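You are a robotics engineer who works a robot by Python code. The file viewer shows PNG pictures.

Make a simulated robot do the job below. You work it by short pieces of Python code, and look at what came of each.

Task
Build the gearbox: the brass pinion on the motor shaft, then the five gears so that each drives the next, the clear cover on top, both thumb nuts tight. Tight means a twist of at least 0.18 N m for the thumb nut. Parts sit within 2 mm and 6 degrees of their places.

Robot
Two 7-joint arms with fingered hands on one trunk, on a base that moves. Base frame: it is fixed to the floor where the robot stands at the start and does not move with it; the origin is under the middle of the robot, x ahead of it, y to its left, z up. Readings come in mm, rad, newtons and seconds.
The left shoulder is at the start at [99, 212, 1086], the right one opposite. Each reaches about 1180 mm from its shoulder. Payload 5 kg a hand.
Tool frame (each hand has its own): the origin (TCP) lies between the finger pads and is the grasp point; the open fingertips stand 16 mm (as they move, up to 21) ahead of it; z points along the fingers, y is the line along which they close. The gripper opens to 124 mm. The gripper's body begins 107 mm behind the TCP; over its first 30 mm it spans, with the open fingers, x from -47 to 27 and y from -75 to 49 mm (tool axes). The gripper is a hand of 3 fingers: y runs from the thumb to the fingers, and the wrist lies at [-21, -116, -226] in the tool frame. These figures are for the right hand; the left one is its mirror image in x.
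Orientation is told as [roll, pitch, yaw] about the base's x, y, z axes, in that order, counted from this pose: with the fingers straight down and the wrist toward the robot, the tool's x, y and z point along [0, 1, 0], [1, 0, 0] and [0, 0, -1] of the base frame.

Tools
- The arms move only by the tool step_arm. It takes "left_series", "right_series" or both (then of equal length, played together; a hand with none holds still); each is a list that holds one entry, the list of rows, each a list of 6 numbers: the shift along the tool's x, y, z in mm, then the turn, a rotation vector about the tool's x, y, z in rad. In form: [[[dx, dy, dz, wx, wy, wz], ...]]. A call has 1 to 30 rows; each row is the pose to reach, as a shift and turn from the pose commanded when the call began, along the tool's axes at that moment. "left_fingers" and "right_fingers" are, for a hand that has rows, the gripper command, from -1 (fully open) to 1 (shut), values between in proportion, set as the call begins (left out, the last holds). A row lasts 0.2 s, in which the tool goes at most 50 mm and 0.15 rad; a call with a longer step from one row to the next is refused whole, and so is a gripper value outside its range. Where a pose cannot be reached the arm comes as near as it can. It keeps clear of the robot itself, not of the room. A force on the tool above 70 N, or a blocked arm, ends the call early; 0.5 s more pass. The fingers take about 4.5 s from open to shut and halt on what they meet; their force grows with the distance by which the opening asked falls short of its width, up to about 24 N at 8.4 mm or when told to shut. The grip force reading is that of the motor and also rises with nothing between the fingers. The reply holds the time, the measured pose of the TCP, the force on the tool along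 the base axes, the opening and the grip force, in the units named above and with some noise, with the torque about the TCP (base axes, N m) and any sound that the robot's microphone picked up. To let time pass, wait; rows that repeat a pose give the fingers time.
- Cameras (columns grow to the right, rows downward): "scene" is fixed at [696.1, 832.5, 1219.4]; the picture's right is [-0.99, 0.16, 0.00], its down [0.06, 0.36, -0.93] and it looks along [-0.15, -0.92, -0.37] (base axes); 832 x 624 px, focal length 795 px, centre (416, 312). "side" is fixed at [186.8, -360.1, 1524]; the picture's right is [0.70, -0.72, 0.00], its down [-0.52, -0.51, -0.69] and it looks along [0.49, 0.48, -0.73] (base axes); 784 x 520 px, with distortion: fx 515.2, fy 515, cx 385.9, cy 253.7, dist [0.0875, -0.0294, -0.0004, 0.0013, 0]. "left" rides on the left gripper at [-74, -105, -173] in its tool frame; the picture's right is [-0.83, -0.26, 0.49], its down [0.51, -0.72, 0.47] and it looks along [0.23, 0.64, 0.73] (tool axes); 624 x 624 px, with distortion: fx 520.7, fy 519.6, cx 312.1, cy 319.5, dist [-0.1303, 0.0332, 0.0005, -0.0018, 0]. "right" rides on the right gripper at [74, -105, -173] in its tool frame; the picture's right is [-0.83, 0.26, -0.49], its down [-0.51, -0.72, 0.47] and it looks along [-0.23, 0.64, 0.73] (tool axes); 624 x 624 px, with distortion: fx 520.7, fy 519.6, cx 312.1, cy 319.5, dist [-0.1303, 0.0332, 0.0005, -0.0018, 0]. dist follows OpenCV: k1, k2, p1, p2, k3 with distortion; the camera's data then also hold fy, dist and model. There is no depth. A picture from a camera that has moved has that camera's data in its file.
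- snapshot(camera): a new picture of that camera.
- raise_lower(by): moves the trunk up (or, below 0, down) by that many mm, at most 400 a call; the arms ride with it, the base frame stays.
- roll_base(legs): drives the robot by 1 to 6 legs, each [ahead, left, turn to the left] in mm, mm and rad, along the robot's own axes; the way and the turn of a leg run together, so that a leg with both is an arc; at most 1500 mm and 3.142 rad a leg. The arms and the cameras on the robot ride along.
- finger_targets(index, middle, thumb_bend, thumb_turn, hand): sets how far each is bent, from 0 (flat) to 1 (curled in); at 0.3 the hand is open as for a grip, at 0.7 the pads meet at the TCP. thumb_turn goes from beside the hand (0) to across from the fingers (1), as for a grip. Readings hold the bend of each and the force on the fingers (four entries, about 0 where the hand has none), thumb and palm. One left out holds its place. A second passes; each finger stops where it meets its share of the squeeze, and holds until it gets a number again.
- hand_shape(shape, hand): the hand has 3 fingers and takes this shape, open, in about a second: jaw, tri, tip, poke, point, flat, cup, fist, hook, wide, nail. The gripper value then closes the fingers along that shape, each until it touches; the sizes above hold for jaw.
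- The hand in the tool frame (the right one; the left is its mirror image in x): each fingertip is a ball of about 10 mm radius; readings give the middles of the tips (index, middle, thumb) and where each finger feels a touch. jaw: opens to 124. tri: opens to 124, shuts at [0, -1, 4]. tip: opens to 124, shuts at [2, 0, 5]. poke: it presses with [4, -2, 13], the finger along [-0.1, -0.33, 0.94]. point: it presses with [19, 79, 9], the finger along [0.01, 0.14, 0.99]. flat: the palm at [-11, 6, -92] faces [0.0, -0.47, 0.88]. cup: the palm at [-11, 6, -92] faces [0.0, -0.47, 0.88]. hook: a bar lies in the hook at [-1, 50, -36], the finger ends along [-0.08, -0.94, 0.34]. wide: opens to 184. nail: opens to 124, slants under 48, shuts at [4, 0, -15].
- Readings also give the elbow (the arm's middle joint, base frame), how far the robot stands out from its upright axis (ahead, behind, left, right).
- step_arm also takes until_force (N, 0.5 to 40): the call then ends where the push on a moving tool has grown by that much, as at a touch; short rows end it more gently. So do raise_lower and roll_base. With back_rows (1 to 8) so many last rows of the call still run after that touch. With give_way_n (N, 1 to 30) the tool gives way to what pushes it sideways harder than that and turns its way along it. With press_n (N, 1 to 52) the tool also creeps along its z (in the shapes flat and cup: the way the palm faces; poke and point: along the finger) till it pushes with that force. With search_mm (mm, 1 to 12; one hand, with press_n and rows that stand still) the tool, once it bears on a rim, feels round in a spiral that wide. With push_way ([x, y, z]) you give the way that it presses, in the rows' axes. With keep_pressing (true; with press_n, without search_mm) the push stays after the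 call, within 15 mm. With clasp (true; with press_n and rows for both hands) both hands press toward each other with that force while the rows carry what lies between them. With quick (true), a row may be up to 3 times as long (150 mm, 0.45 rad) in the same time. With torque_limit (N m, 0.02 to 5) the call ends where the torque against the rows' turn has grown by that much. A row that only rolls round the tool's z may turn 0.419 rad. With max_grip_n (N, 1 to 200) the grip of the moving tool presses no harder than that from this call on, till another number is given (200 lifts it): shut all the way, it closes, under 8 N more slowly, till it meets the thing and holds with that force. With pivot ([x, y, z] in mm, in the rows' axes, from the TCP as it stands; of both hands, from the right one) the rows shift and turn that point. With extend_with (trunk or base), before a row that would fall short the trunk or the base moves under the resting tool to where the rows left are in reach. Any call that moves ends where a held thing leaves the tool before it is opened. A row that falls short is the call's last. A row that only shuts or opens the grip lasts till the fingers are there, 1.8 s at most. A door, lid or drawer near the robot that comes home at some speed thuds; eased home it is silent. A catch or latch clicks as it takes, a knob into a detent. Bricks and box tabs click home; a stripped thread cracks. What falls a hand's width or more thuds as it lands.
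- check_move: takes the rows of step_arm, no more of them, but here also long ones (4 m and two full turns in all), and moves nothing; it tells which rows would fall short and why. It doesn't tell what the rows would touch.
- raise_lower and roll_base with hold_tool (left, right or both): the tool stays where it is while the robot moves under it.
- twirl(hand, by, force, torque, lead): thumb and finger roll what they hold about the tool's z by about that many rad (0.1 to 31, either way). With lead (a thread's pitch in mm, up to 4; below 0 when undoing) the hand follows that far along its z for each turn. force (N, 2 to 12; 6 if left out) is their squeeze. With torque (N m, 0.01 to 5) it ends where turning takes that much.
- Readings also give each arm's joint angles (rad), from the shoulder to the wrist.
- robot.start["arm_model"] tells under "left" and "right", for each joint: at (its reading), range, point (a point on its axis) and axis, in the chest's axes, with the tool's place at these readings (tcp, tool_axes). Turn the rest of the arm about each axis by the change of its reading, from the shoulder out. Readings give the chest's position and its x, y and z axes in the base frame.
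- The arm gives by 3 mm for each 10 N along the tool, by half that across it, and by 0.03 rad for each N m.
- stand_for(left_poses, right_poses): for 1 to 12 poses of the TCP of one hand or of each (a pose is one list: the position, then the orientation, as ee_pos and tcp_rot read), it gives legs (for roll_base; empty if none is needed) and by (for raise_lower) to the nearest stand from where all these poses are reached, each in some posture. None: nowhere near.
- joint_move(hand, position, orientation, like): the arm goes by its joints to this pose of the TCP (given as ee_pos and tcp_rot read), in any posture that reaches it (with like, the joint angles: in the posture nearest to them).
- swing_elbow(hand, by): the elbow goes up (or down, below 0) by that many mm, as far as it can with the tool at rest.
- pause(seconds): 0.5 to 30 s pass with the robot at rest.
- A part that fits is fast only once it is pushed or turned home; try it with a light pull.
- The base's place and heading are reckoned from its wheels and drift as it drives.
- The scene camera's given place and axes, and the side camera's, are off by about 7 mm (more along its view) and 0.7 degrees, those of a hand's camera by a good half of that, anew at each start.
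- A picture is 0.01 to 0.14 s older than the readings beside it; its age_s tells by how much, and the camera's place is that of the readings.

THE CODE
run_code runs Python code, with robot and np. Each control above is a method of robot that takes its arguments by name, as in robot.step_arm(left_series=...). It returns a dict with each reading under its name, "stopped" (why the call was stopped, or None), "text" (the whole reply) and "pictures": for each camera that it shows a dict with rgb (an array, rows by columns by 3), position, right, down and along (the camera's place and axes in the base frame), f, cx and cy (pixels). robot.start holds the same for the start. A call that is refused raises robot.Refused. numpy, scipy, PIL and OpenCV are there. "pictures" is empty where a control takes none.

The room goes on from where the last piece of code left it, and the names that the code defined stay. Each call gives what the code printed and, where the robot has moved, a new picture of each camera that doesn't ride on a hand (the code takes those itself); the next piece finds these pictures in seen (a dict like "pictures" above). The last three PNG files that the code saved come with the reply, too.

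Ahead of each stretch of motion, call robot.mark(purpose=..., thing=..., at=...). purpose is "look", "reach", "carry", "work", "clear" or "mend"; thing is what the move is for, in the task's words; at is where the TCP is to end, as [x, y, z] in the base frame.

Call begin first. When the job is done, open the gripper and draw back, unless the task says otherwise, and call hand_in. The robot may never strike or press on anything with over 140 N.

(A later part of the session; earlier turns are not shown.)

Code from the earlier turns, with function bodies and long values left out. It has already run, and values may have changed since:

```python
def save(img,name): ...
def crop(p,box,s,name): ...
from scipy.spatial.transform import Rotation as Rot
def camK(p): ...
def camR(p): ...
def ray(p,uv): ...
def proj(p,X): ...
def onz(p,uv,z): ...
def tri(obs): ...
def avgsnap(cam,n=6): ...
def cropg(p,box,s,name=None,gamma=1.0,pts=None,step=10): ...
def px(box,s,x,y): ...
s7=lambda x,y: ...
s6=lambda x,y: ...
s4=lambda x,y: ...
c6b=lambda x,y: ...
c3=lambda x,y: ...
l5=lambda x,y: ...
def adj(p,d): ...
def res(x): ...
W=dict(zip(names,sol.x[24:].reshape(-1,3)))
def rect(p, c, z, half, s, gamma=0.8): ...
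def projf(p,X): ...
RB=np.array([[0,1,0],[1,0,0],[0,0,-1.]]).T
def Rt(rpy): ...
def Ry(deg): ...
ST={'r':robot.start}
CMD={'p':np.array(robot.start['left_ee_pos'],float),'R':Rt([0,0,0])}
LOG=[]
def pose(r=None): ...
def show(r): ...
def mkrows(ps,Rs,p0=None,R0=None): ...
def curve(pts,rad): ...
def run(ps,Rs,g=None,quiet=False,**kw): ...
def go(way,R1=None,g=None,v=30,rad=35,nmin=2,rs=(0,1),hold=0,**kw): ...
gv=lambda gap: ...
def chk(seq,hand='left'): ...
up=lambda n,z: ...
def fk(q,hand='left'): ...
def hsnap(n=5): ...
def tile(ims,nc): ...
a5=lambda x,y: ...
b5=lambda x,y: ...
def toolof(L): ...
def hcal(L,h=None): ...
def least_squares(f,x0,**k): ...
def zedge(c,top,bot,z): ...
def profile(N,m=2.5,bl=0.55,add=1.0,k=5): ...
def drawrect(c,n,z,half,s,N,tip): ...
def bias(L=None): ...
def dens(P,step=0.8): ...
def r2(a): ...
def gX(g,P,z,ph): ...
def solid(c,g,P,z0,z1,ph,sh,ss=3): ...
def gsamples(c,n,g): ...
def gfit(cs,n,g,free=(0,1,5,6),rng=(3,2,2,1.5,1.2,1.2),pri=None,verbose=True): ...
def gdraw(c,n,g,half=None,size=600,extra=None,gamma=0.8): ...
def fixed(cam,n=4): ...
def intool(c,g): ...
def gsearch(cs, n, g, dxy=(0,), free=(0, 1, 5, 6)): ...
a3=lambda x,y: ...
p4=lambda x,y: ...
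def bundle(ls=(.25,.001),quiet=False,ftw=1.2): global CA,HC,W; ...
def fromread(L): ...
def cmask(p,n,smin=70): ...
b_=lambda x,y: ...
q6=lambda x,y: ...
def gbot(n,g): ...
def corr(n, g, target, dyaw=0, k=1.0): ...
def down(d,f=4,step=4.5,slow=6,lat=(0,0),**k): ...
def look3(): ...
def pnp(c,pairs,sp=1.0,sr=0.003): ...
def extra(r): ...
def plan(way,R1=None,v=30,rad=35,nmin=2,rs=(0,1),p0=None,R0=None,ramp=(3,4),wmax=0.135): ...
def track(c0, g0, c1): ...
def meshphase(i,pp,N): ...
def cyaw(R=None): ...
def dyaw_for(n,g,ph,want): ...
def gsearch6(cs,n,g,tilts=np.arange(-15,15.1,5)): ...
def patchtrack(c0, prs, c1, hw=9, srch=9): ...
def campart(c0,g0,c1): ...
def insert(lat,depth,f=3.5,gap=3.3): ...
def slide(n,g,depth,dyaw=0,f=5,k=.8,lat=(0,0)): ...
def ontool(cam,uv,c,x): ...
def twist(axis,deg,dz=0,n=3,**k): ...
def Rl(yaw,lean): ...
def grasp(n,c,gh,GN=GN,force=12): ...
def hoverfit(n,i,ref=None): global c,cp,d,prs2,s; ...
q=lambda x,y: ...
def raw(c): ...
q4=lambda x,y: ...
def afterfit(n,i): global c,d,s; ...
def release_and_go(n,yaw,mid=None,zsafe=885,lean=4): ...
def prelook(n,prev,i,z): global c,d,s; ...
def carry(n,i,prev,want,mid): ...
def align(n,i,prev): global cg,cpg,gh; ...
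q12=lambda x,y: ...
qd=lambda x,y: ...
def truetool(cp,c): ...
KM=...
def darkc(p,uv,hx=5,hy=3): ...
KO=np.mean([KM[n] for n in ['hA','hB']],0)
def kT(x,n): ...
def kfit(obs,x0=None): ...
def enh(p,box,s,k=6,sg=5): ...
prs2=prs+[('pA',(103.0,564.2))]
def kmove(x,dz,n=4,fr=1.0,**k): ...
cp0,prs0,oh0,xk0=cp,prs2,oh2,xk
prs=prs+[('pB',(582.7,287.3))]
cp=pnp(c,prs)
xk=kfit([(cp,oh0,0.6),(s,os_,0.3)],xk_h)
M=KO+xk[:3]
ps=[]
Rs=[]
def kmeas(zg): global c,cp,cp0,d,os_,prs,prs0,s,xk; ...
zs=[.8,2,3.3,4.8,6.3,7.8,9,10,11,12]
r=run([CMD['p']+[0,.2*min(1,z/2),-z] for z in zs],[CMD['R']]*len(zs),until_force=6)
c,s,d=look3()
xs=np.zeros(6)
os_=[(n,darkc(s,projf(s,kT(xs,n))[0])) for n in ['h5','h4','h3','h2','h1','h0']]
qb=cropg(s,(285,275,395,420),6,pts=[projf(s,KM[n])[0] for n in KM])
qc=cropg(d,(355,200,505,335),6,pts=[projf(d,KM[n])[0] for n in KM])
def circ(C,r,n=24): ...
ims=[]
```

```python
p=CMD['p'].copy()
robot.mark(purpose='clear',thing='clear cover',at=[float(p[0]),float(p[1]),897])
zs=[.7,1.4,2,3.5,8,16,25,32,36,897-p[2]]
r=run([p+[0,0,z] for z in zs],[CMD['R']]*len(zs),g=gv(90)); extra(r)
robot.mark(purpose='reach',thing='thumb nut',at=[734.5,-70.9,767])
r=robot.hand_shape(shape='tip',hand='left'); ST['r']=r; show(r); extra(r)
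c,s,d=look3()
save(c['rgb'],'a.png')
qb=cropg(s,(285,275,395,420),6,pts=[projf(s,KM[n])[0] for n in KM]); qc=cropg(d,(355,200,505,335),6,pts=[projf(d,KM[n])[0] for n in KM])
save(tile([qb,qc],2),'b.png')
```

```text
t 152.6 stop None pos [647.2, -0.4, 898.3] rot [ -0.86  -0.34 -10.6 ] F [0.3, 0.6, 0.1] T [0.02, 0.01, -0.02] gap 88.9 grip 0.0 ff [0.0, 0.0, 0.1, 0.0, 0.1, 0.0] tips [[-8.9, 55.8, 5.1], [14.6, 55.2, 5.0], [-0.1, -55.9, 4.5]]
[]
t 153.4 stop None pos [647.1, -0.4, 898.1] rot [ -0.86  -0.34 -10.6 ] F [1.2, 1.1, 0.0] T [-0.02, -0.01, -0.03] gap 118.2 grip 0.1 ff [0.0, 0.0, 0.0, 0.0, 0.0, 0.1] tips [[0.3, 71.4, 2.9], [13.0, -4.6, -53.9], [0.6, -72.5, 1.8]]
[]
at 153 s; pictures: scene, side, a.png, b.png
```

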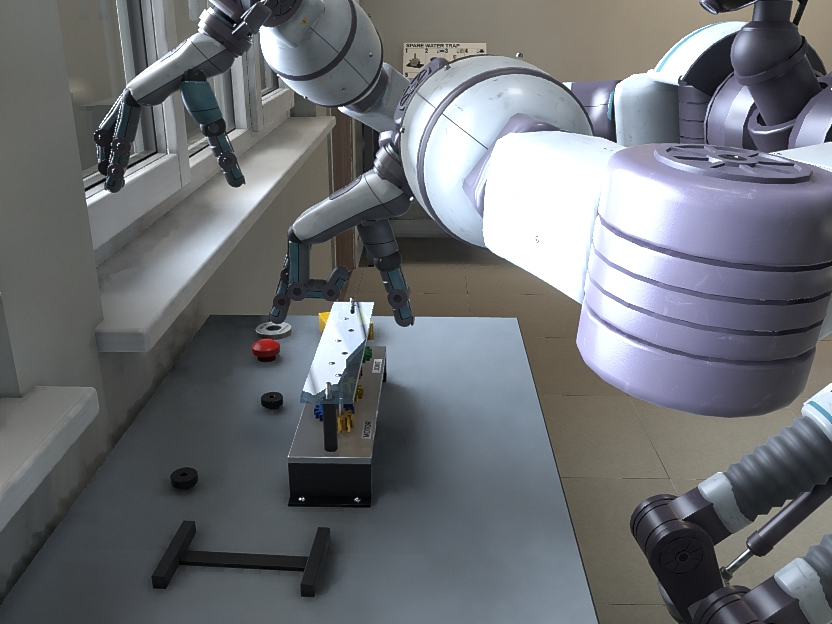

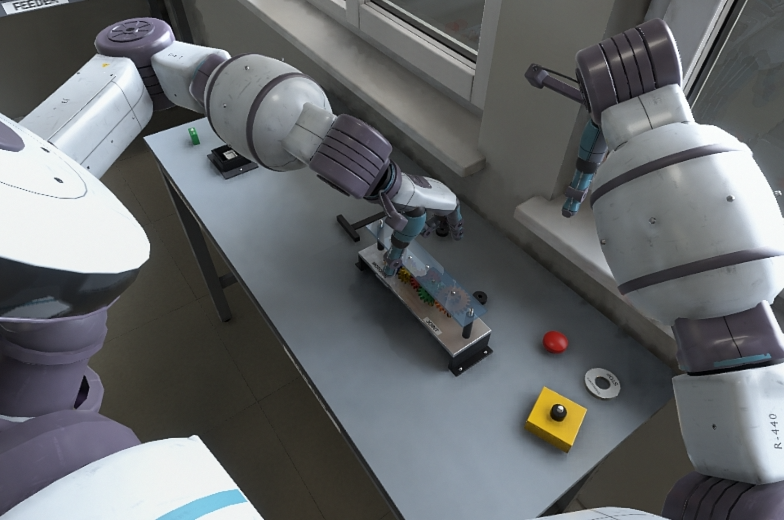

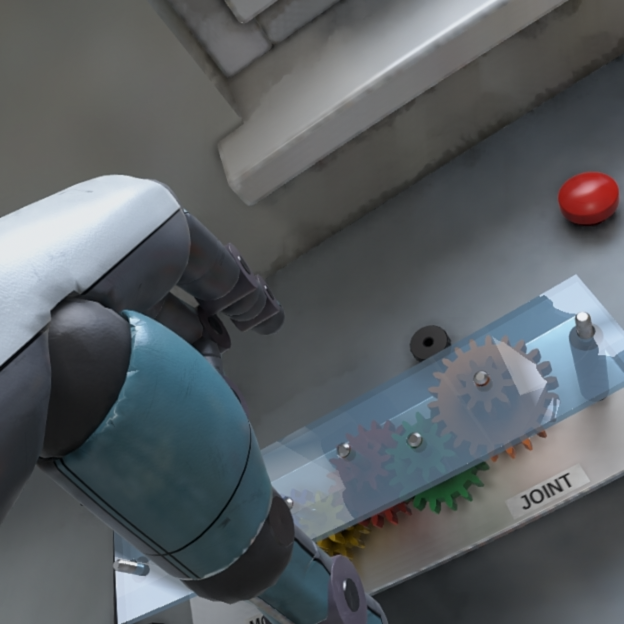

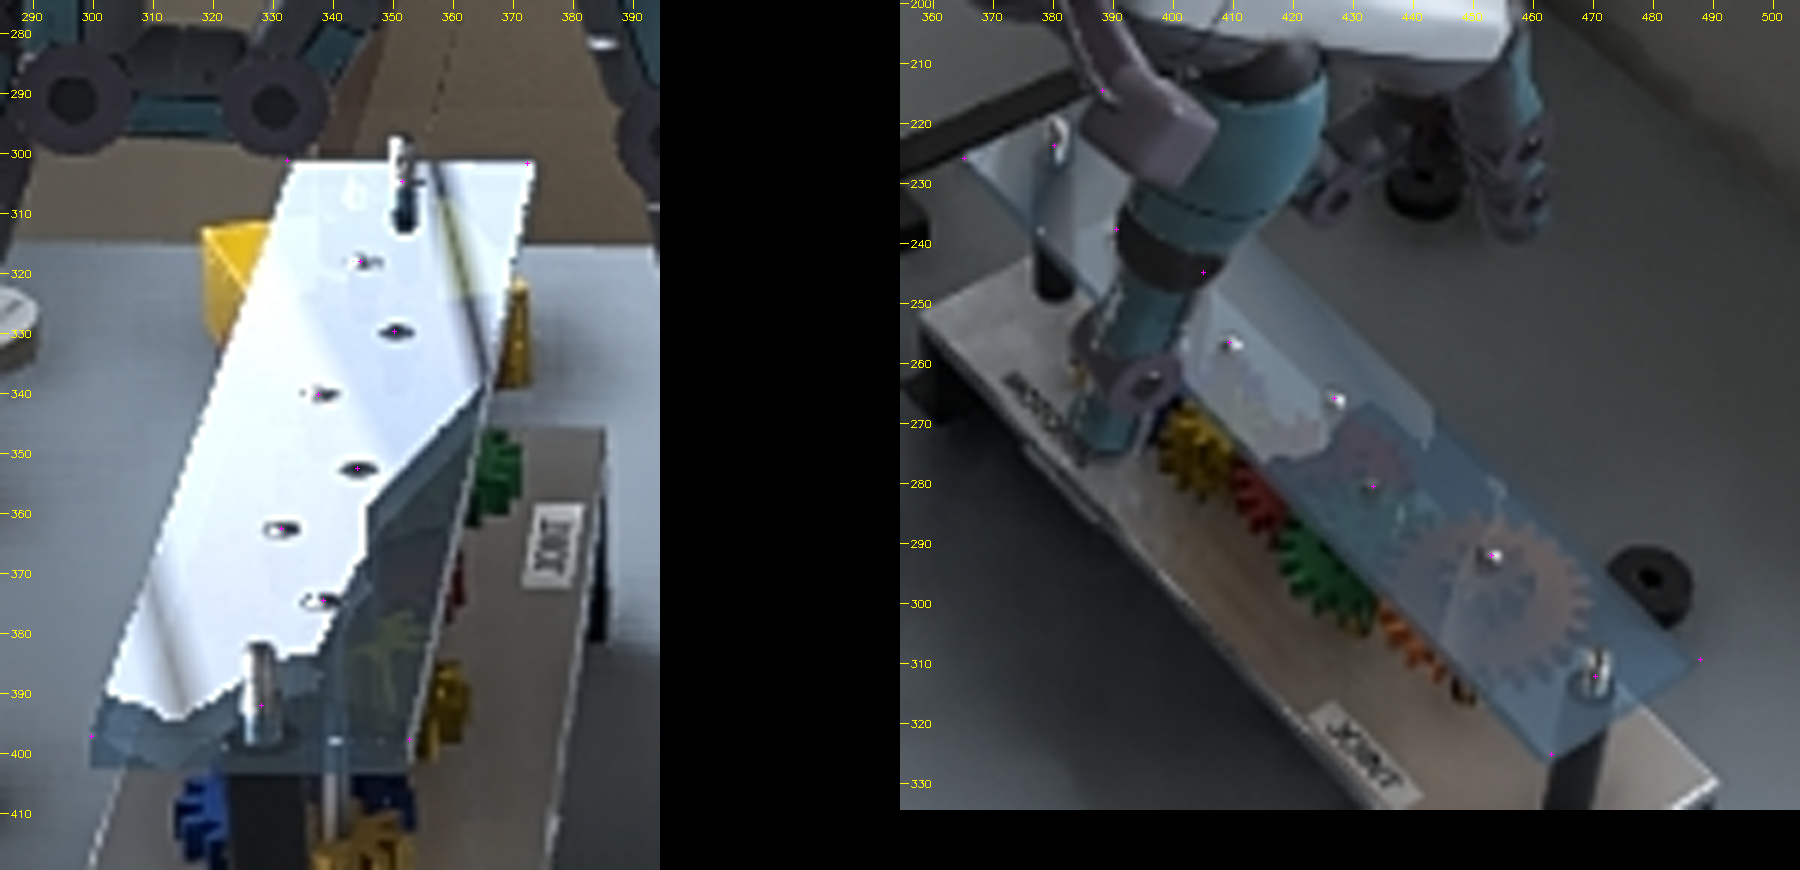

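```python
NT=np.array([-1.2,-0.7,0.0])  # nut top centre in the tool frame (first guess)
Rn=Ry(-85)
tN=W['nut2']-Rn@NT
hov=tN+[0,0,21]
ps,Rs=plan([np.array([730,-38,900.]),hov+[0,0,35],hov],Rn,v=26,rad=45,rs=(0,.6))
def covd(X):
    e=np.array([.984,-.178,0]); f=np.array([.178,.984,0]); q=X-KO
    return np.linalg.norm([max(abs(q@e)-26,0),max(abs(q@f)-135,0),max(X[2]-864.4,858-X[2],0)])
pts={'th':[0,-72,3],'th2':[0,-72,-40],'th3':[-5,-55,-100],'ix':[0,72,3],'kn':[0,65,-90],'cam':[-74,-105,-173]}
for p,R in zip(ps,Rs):
    print(p.round(0),round(cyaw(R)),{k:round(covd(p+R@np.array(v))) for k,v in pts.items()},'rthumb',round(np.linalg.norm(p+R@np.array(pts['kn'])-[761,-165,1022])))
print(robot.check_move(left_series=[mkrows(ps+[tN],Rs+[Rn])])['text'])
```

```text
[650.   0. 897.] -12 {'th': 51, 'th2': 84, 'th3': 135, 'ix': 58, 'kn': 130, 'cam': 220} rthumb 165
[658.  -3. 897.] -15 {'th': 45, 'th2': 80, 'th3': 134, 'ix': 65, 'kn': 133, 'cam': 219} rthumb 156
[667.  -8. 898.] -21 {'th': 37, 'th2': 76, 'th3': 133, 'ix': 74, 'kn': 137, 'cam': 218} rthumb 144
[677. -13. 898.] -28 {'th': 32, 'th2': 74, 'th3': 133, 'ix': 82, 'kn': 142, 'cam': 217} rthumb 130
[687. -17. 898.] -35 {'th': 30, 'th2': 73, 'th3': 134, 'ix': 88, 'kn': 145, 'cam': 215} rthumb 118
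[695. -21. 899.] -43 {'th': 31, 'th2': 74, 'th3': 134, 'ix': 92, 'kn': 148, 'cam': 213} rthumb 107
[703. -26. 898.] -50 {'th': 30, 'th2': 73, 'th3': 133, 'ix': 95, 'kn': 150, 'cam': 210} rthumb 98
[711. -31. 895.] -57 {'th': 28, 'th2': 71, 'th3': 131, 'ix': 96, 'kn': 150, 'cam': 206} rthumb 89
[718. -36. 891.] -65 {'th': 25, 'th2': 67, 'th3': 128, 'ix': 96, 'kn': 147, 'cam': 200} rthumb 83
[725. -41. 885.] -72 {'th': 30, 'th2': 65, 'th3': 124, 'ix': 94, 'kn': 142, 'cam': 193} rthumb 79
[729. -48. 875.] -79 {'th': 39, 'th2': 64, 'th3': 118, 'ix': 90, 'kn': 134, 'cam': 184} rthumb 80
[732. -55. 860.] -85 {'th': 49, 'th2': 60, 'th3': 107, 'ix': 87, 'kn': 120, 'cam': 168} rthumb 88
[733. -64. 836.] -85 {'th': 57, 'th2': 53, 'th3': 88, 'ix': 93, 'kn': 107, 'cam': 145} rthumb 105
[733. -69. 815.] -85 {'th': 70, 'th2': 53, 'th3': 73, 'ix': 102, 'kn': 98, 'cam': 123} rthumb 123
[734. -71. 799.] -85 {'th': 82, 'th2': 57, 'th3': 64, 'ix': 110, 'kn': 93, 'cam': 108} rthumb 138
[734. -71. 790.] -85 {'th': 89, 'th2': 61, 'th3': 59, 'ix': 116, 'kn': 91, 'cam': 98} rthumb 147
[734. -71. 787.] -85 {'th': 92, 'th2': 62, 'th3': 58, 'ix': 118, 'kn': 91, 'cam': 95} rthumb 150
every row is in reach
left fingertips at the last pose, as now bent (base frame): [[740.0, -142.0, 762.0], [747.0, -66.0, 819.0], [728.0, 0.0, 764.0]]
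at 153 s; pictures: scene, side
```

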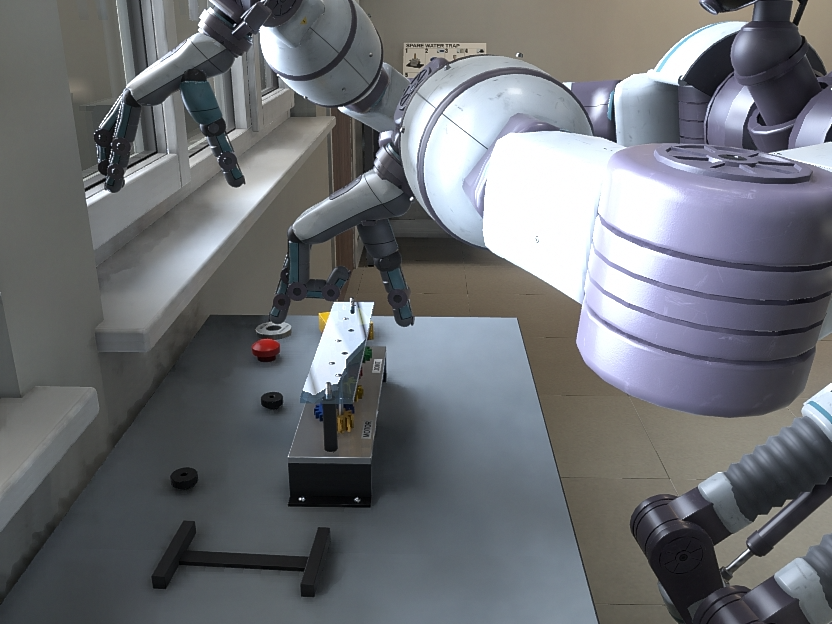

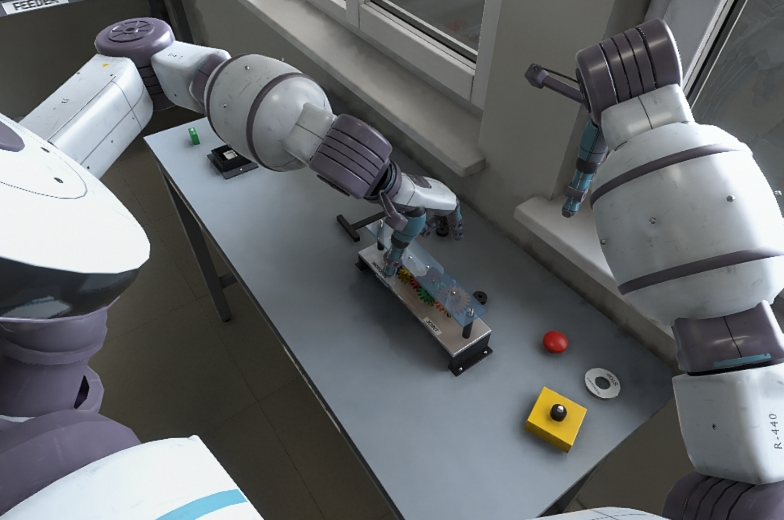

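```python
r=run(ps,Rs,g=gv(38)); extra(r)
c,s,d=look3()
save(c['rgb'],'a.png')
t,R=c['t'],c['Rt']; tips=np.array(r['left_fingertips']); TW=t+tips@R.T; print(TW)
ims=[]
for cam,h,k in [(c,75,4),(s,50,6),(d,37,8)]:
    u,v=np.round(projf(cam,W['nut2']+[0,0,8])[0]).astype(int)
    ims.append(cropg(cam,(u-h,v-h,u+h,v+h),k,gamma=.6,pts=np.r_[projf(cam,circ(W['nut2'],13)),projf(cam,W['nut2']),projf(cam,TW)]))
save(tile(ims,3),'b.png')
```

```text
t 157.2 stop None pos [734.9, -71.2, 786.7] rot [ -0.29   0.29 -84.74] F [0.4, -0.7, 0.0] T [-0.03, -0.01, 0.0] gap 37.0 grip 0.0 ff [0.1, 0.2, 0.0, 0.1, 0.0, 0.0] tips [[-0.9, 27.9, 4.9], [13.2, -4.7, -57.5], [-0.1, -30.1, 3.7]]
[]
[[737.65413707 -98.08427188 782.57530426]
 [748.88468089 -64.64420507 845.11302742]
 [733.09185255 -40.26584643 784.09030868]]
at 157 s; pictures: scene, side, a.png, b.png
```

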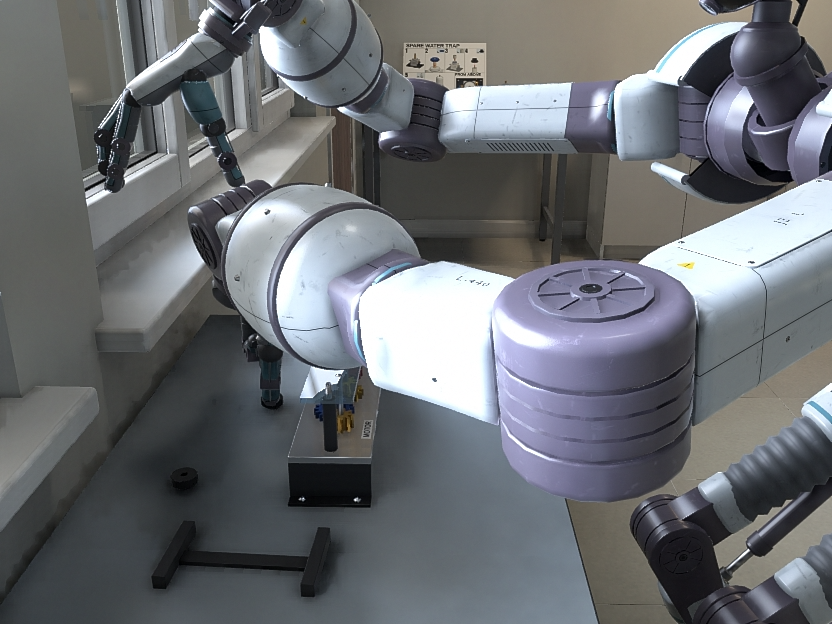

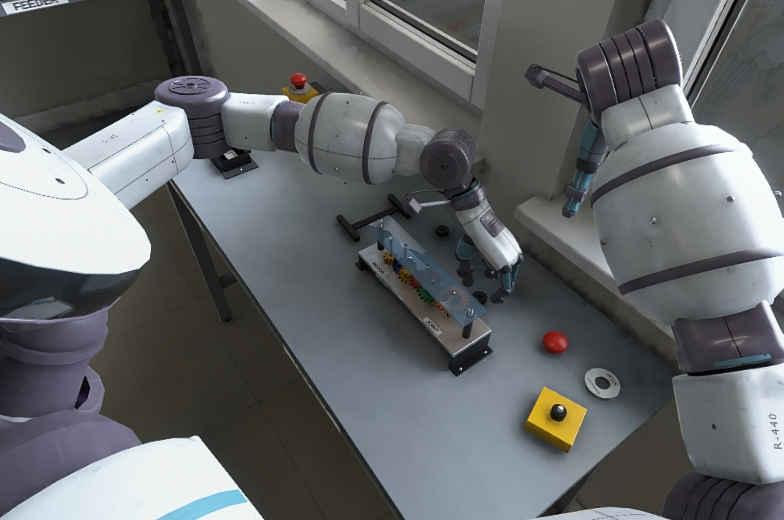

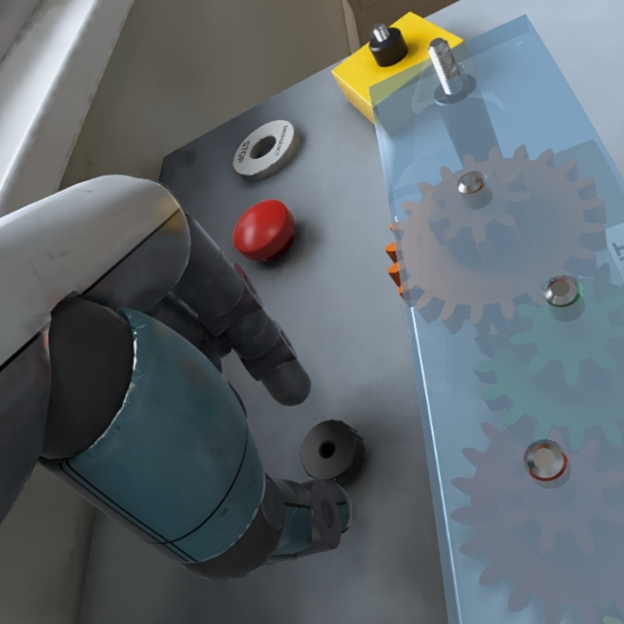

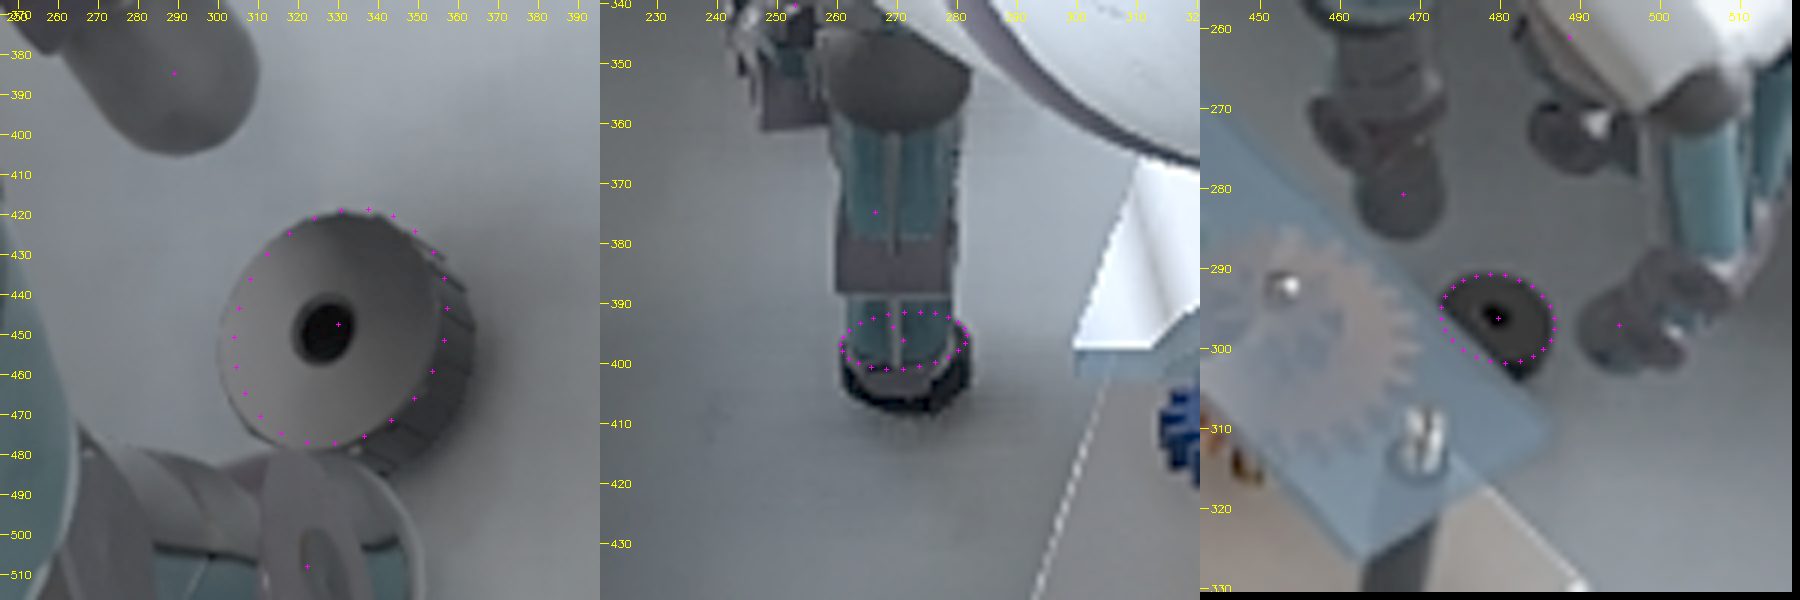

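```python
ims=[]
for n in ['pB','s5','s4','s3','nut2','ring']:
    u,v=np.round(projf(c,W[n])[0]).astype(int); ims.append(cropg(c,(u-30,v-30,u+30,v+30),8,gamma=.8,pts=projf(c,W[n])))
save(tile(ims,3),'a.png')
X=onz(c,(326.6,448.8),765.6); print(X,R.T@(X-t))
print(W.keys())
```

```text
[734.19461411 -70.96357091 765.6       ] [-1.7891441   0.66886736 22.0270696 ]
dict_keys(['pA', 'pB', 's0', 's1', 's2', 's3', 's4', 's5', 'cA1', 'cA2', 'cB1', 'cB2', 'brass', 'green', 'orange', 'red', 'blue', 'yellow', 'nut1', 'nut2', 'k1', 'k2', 'k3', 'k4', 'hB', 'h5', 'h4', 'h2', 'h1', 'h0', 'hA', 'ring', 'h3', 'b0', 'b1', 'b2', 'b3', 'b4', 'b5', 'j0', 'j1', 'j2', 'j3', 'tB', 'tA'])
at 157 s; pictures: a.png
```

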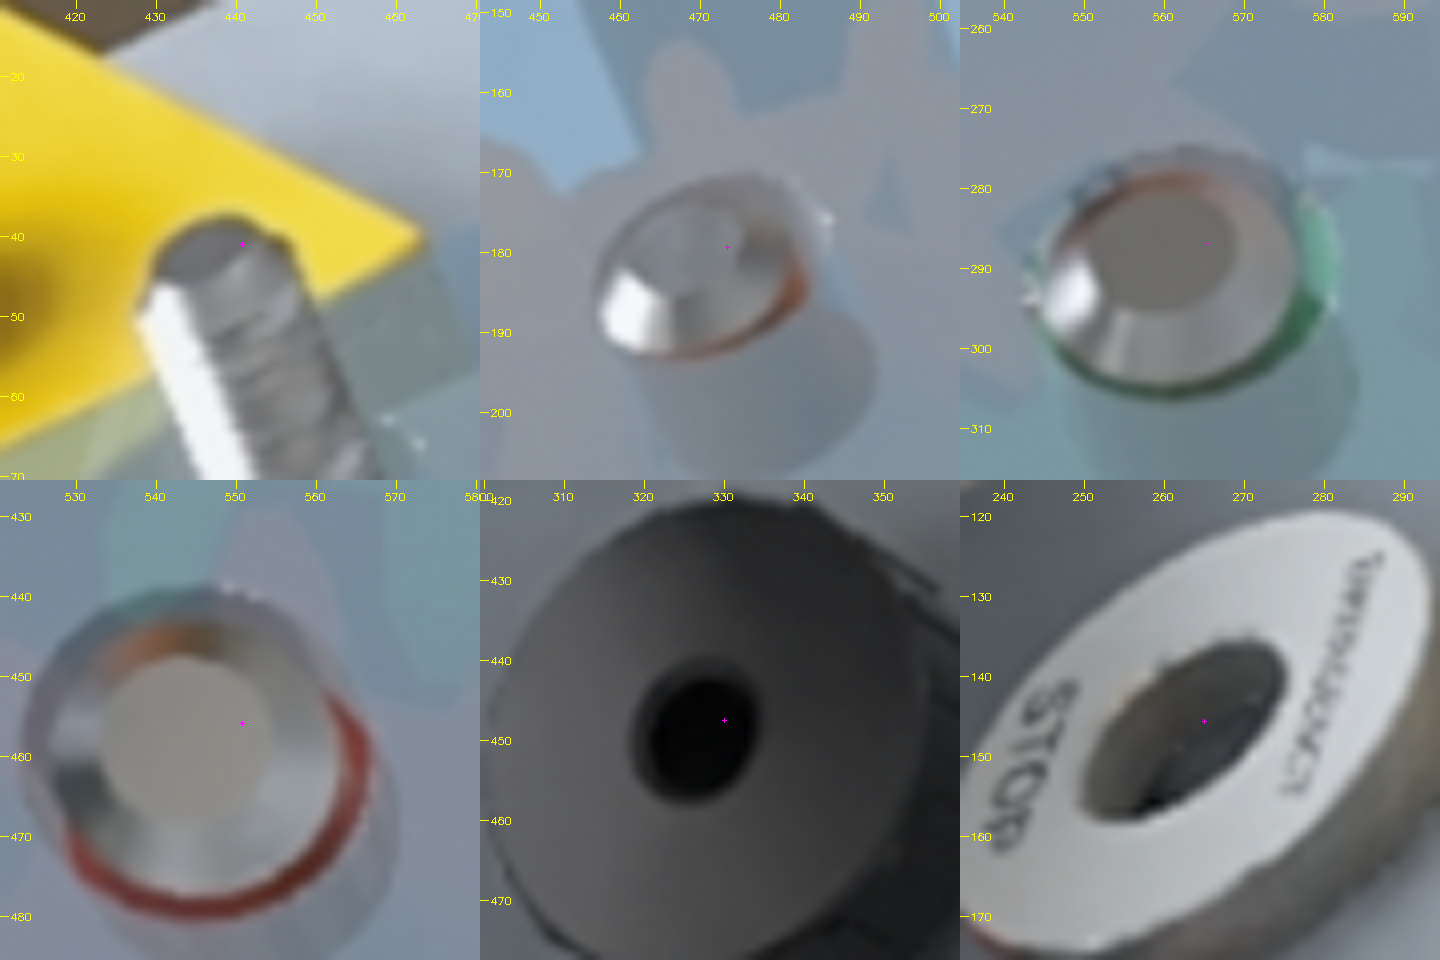

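```python
prs=[('pB',(436.6,41.8)),('s5',(468.3,179.2)),('s4',(560.0,288.0)),('s3',(543.6,457.9)),('nut2',(326.5,448.7)),('ring',(262.4,147.0))]
cp=pnp(c,prs); tt,RR=truetool(cp,c); print(tt,np.degrees(Rot.from_matrix(RR@RB.T).as_euler('xyz')),RR.T@(W['nut2']-tt))
NT=np.array([-0.6,-0.9,1.7])
dl=W['nut2']-(tt+RR@NT); print(dl)
assert np.abs(dl[:2]).max()<3
r=down(-dl[2],f=3,lat=dl[:2]); extra(r)
cp0,prs0=cp,prs
c,s,d=look3(); prs=patchtrack(cp0,prs0,c,hw=12,srch=12); cp=pnp(c,prs); tt,RR=truetool(cp,c); print(tt,np.degrees(Rot.from_matrix(RR@RB.T).as_euler('xyz')),RR.T@(W['nut2']-tt))
save(c['rgb'],'a.png')
```

```text
pnp [-0.9   0.06 -0.98] [-1.9  2.5 -0.7] [-0.3 -0.3 -0.   0.7 -0.3 -0.2  0.5 -0.1 -0.2  0.1  0.4 -0.4]
[734.59539087 -70.56370686 786.60272367] [ -0.31308276   0.22107729 -84.73459729] [-2.03506288  0.2044387  21.03669239]
[ -1.43969288  -1.16689447 -19.3326797 ]
t 159.4 stop None pos [732.3, -72.5, 767.6] rot [ -0.29   0.29 -84.74] F [0.2, -0.4, 0.0] T [-0.02, 0.0, 0.0] gap 37.0 grip 0.1 ff [0.4, 0.0, 0.0, 0.1, 0.0, 0.0] tips [[-0.9, 27.9, 4.9], [13.2, -4.7, -57.5], [-0.1, -30.1, 3.7]]
[]
tracked ['s5', 's3', 'nut2', 'ring']
pnp [0.04 1.13 0.35] [-4.7  1.2 -0.7] [-0.8  0.3  0.5 -0.1 -0.2  0.1  0.5 -0.6]
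[732.40694824 -71.82951854 767.28720452] [ -0.30055196   0.19754545 -84.7177846 ] [ 0.15464901 -0.93038228  1.7128016 ]
at 159 s; pictures: scene, side, a.png
```

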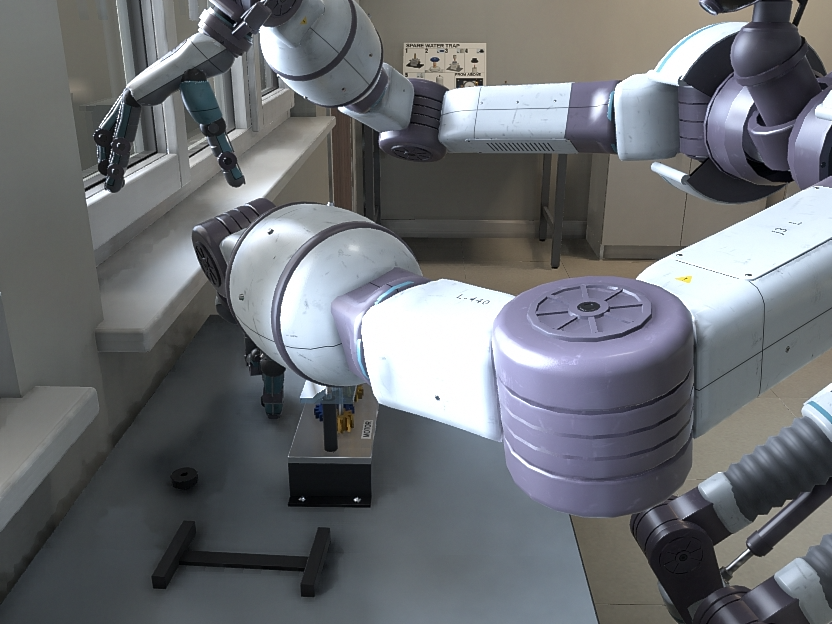

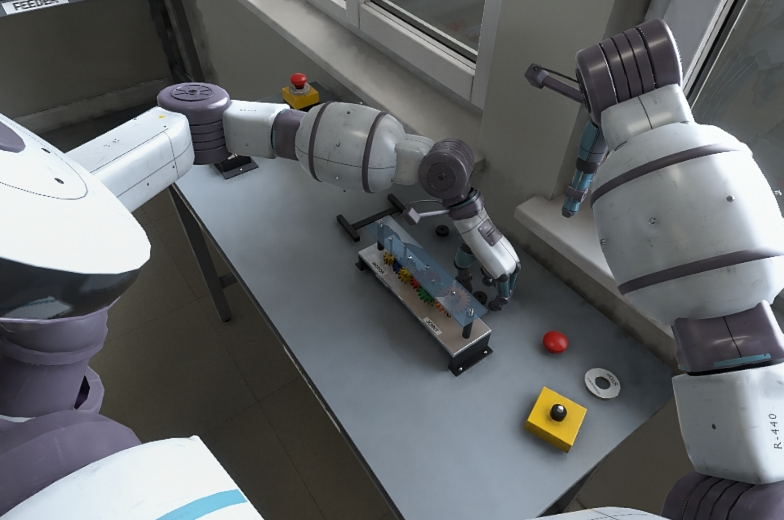

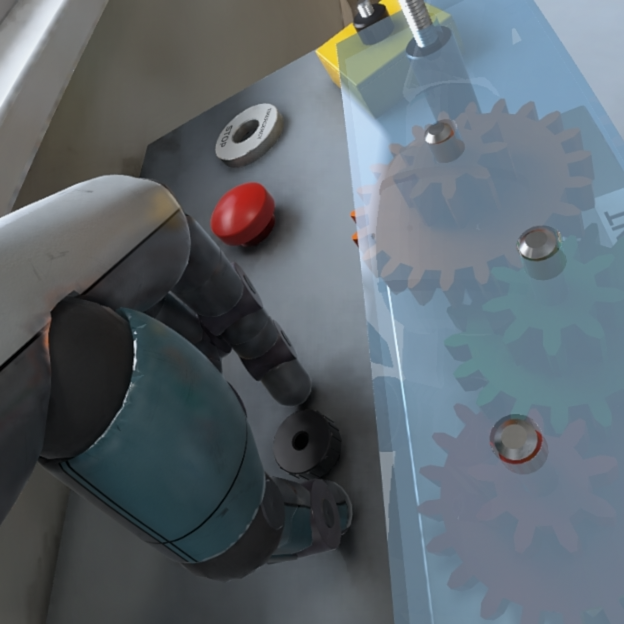

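```python
p=CMD['p']+[.6,0,0]
r=run([p]*5,[CMD['R']]*5,g=1,max_grip_n=9); extra(r); print(r.get('left_touch'))
cp0,prs0=cp,prs
c,s,d=look3(); prs=patchtrack(cp0,prs0,c,hw=12,srch=12); print(prs); cp=pnp(c,[q for q in prs if q[0]!='nut2']); tt,RR=truetool(cp,c); print(tt,RR.T@(W['nut2']-tt))
ims=[]
for cam,h,k in [(c,60,5),(s,30,10),(d,30,10)]:
    u,v=np.round(projf(cam,W['nut2'])[0]).astype(int)
    ims.append(cropg(cam if cam is not c else cp,(u-h,v-h,u+h,v+h),k,gamma=.5,pts=np.r_[projf(cam if cam is not c else cp,circ(W['nut2'],13))]))
save(tile(ims,3),'b.png')
```

```text
t 161.6 stop None pos [733.9, -72.2, 767.6] rot [ -0.29   0.29 -84.74] F [0.0, -0.2, 0.2] T [-0.01, 0.0, 0.01] gap 24.1 grip 9.0 ff [6.9, 0.1, 0.0, 0.0, 7.0, 0.0] tips [[-2.7, 20.7, 4.7], [13.6, -4.5, -70.1], [-0.5, -20.4, 3.3]]
[]
[[-2.8, 13.7, 4.8], None, [0.5, -11.6, 2.8]]
tracked ['s5', 's3', 'nut2', 'ring']
[('s5', (np.float64(442.8806919115644), np.float64(129.69410132164924))), ('s3', (np.float64(521.6383636406802), np.float64(435.8228301033301))), ('nut2', (np.float64(301.9756193436015), np.float64(435.00183689874217))), ('ring', (np.float64(247.4389227314402), np.float64(131.06866085623875)))]
pnp [0.49 0.73 0.29] [-3.4  3.5  1.6] [-0.7  0.2  0.4 -0.   0.3 -0.3]
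[733.44541755 -71.99117374 768.20737723] [-0.8597259  -1.18579978  2.63826593]
at 162 s; pictures: scene, side, b.png
```

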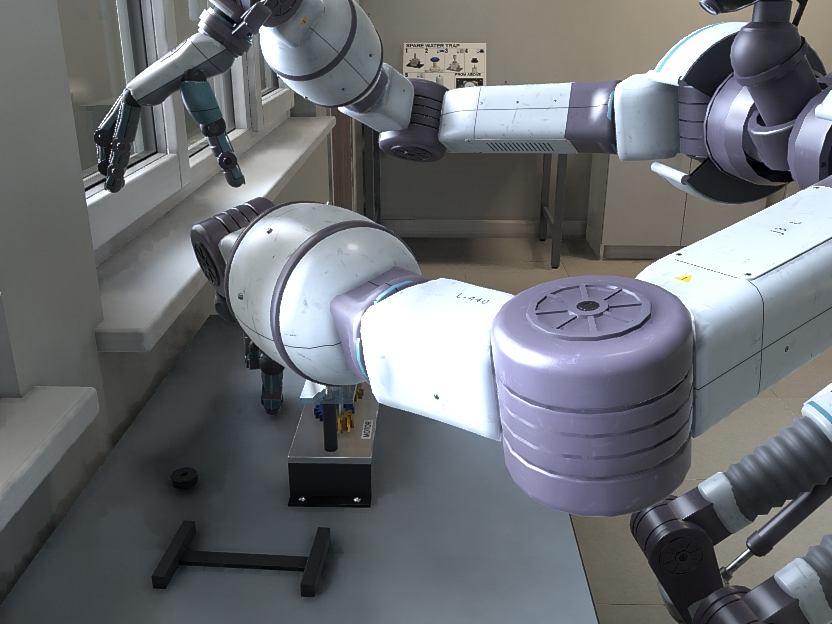

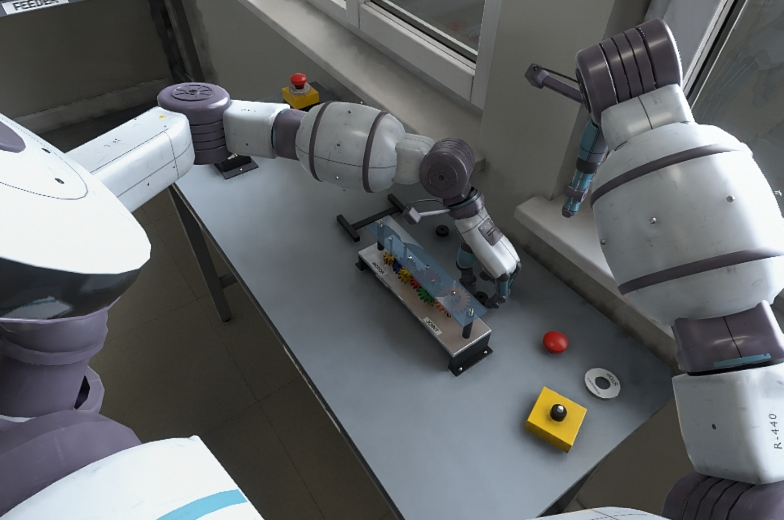

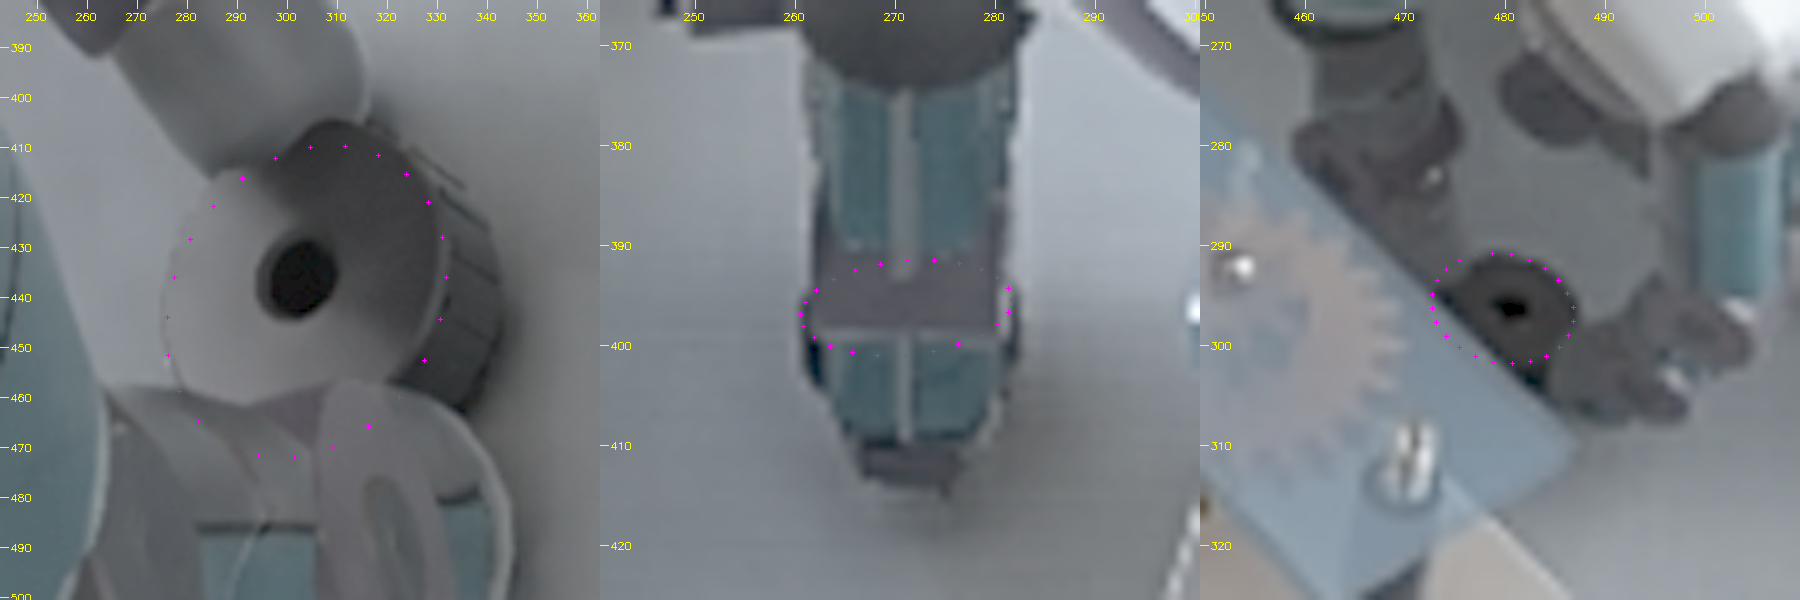

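```python
def nutpts(x,r,z,ang):
    Q=Rot.from_rotvec([x[3],x[4],0]).as_matrix(); a=np.asarray(ang)
    return x[:3]+np.c_[r*np.cos(a),r*np.sin(a),z+0*a]@Q.T
A24=np.linspace(0,2*np.pi,36,endpoint=False)
X0=onz(cp0,dict(prs0)['nut2'],765.6); X1=onz(cp,(302.0,436.2),765.6); print(X0,X1)
ims=[]
for cam,X in [(cp0,X0),(cp,X1)]:
    x=np.r_[X,0,0]; u,v=np.round(projf(cam,X)[0]).astype(int)
    ims.append(cropg(cam,(u-36,v-40,u+48,v+44),10,gamma=.45,pts=np.r_[projf(cam,nutpts(x,13,0,A24)),projf(cam,nutpts(x,13,-9,A24)),projf(cam,nutpts(x,4,0,A24[::3]))]))
save(tile(ims,2),'a.png')
```

```text
[732.35926602 -70.87607973 765.6       ] [732.59246424 -72.69130512 765.6       ]
at 162 s; pictures: a.png
```

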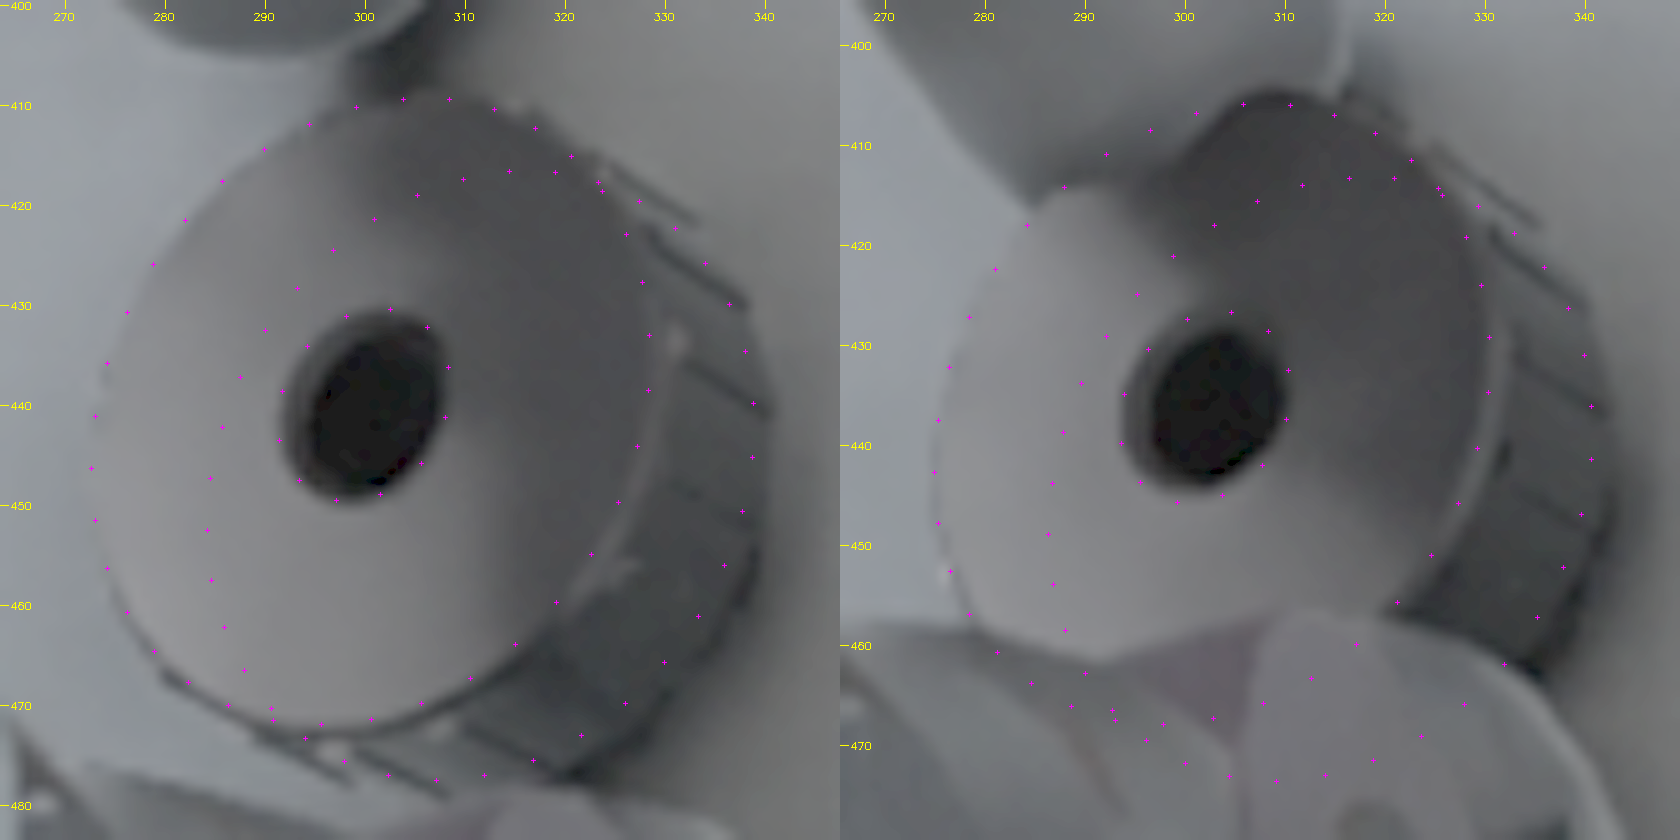

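```python
NT=RR.T@(X1+[0,-.2,0]-tt); NT[2]=2.2; print(NT)
R1=Ry(-25)
tB_=W['pB']+[0,0,14.6+4]-R1@NT
robot.mark(purpose='carry',thing='thumb nut',at=[float(v) for v in tB_-[0,0,6]])
p=CMD['p'].copy()
ps,Rs=plan([p+[0,0,35],np.array([712,-72,912.]),tB_+[12,4,14],tB_],R1,v=24,rad=35,rs=(.25,.92))
for p_,R in zip(ps,Rs):
    print(p_.round(0),round(cyaw(R)),{k:round(covd(p_+R@np.array(v))) for k,v in dict(nut=[0,0,17],th2=[0,-50,-40],th3=[-5,-55,-100],cam=[-74,-105,-173]).items()},'rthumb',round(np.linalg.norm(p_+R@np.array(pts['kn'])-[761,-165,1022])))
r=run(ps,Rs); extra(r)
c,s,d=look3(); save(c['rgb'],'a.png')
def nutview(X,x=None,cams=None,name='b.png'):
    ims=[]
    for cam,h,k in cams or [(c,50,6),(s,25,12),(d,20,15)]:
        u,v=np.round(projf(cam,X)[0]).astype(int)
        P=None if x is None else np.r_[projf(cam,nutpts(x,13.3,0,A24)),projf(cam,nutpts(x,13.3,-9,A24)),projf(cam,x[:3])]
        ims.append(cropg(cam,(u-h,v-h,u+h,v+h),k,gamma=.55,pts=P))
    save(tile(ims,3),name)
nutview(W['pB']+[0,0,8])
```

```text
[-0.91943109  0.82474222  2.2       ]
[733. -73. 771.] -85 {'nut': 126, 'th2': 75, 'th3': 53, 'cam': 80} rthumb 165
[733. -73. 783.] -85 {'nut': 117, 'th2': 68, 'th3': 56, 'cam': 92} rthumb 153
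[731. -73. 803.] -85 {'nut': 101, 'th2': 59, 'th3': 64, 'cam': 112} rthumb 134
[728. -72. 827.] -85 {'nut': 83, 'th2': 54, 'th3': 79, 'cam': 135} rthumb 112
[724. -72. 847.] -79 {'nut': 69, 'th2': 51, 'th3': 92, 'cam': 156} rthumb 93
[721. -72. 865.] -73 {'nut': 61, 'th2': 55, 'th3': 105, 'cam': 173} rthumb 77
[718. -72. 881.] -66 {'nut': 57, 'th2': 63, 'th3': 118, 'cam': 189} rthumb 64
[713. -74. 895.] -59 {'nut': 54, 'th2': 73, 'th3': 131, 'cam': 204} rthumb 54
[703. -77. 905.] -52 {'nut': 50, 'th2': 81, 'th3': 141, 'cam': 216} rthumb 48
[690. -84. 910.] -45 {'nut': 43, 'th2': 86, 'th3': 146, 'cam': 223} rthumb 48
[676. -91. 911.] -38 {'nut': 35, 'th2': 86, 'th3': 146, 'cam': 226} rthumb 52
[661. -99. 910.] -32 {'nut': 29, 'th2': 86, 'th3': 146, 'cam': 229} rthumb 59
[ 646. -107.  908.] -27 {'nut': 26, 'th2': 83, 'th3': 144, 'cam': 230} rthumb 68
[ 634. -113.  903.] -25 {'nut': 21, 'th2': 80, 'th3': 140, 'cam': 230} rthumb 78
[ 627. -116.  898.] -25 {'nut': 16, 'th2': 76, 'th3': 136, 'cam': 228} rthumb 86
[ 625. -116.  895.] -25 {'nut': 14, 'th2': 75, 'th3': 134, 'cam': 227} rthumb 88
t 165.1 stop None pos [626.6, -118.1, 895.5] rot [  0.11   0.17 -25.04] F [-0.3, 0.2, -0.4] T [0.01, 0.01, -0.02] gap 24.1 grip 8.9 ff [7.0, 0.0, 0.0, 0.0, 7.0, 0.0] tips [[-2.7, 20.7, 4.7], [13.6, -4.5, -70.1], [-0.5, -20.4, 3.3]]
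[]
at 165 s; pictures: scene, side, a.png, b.png
```

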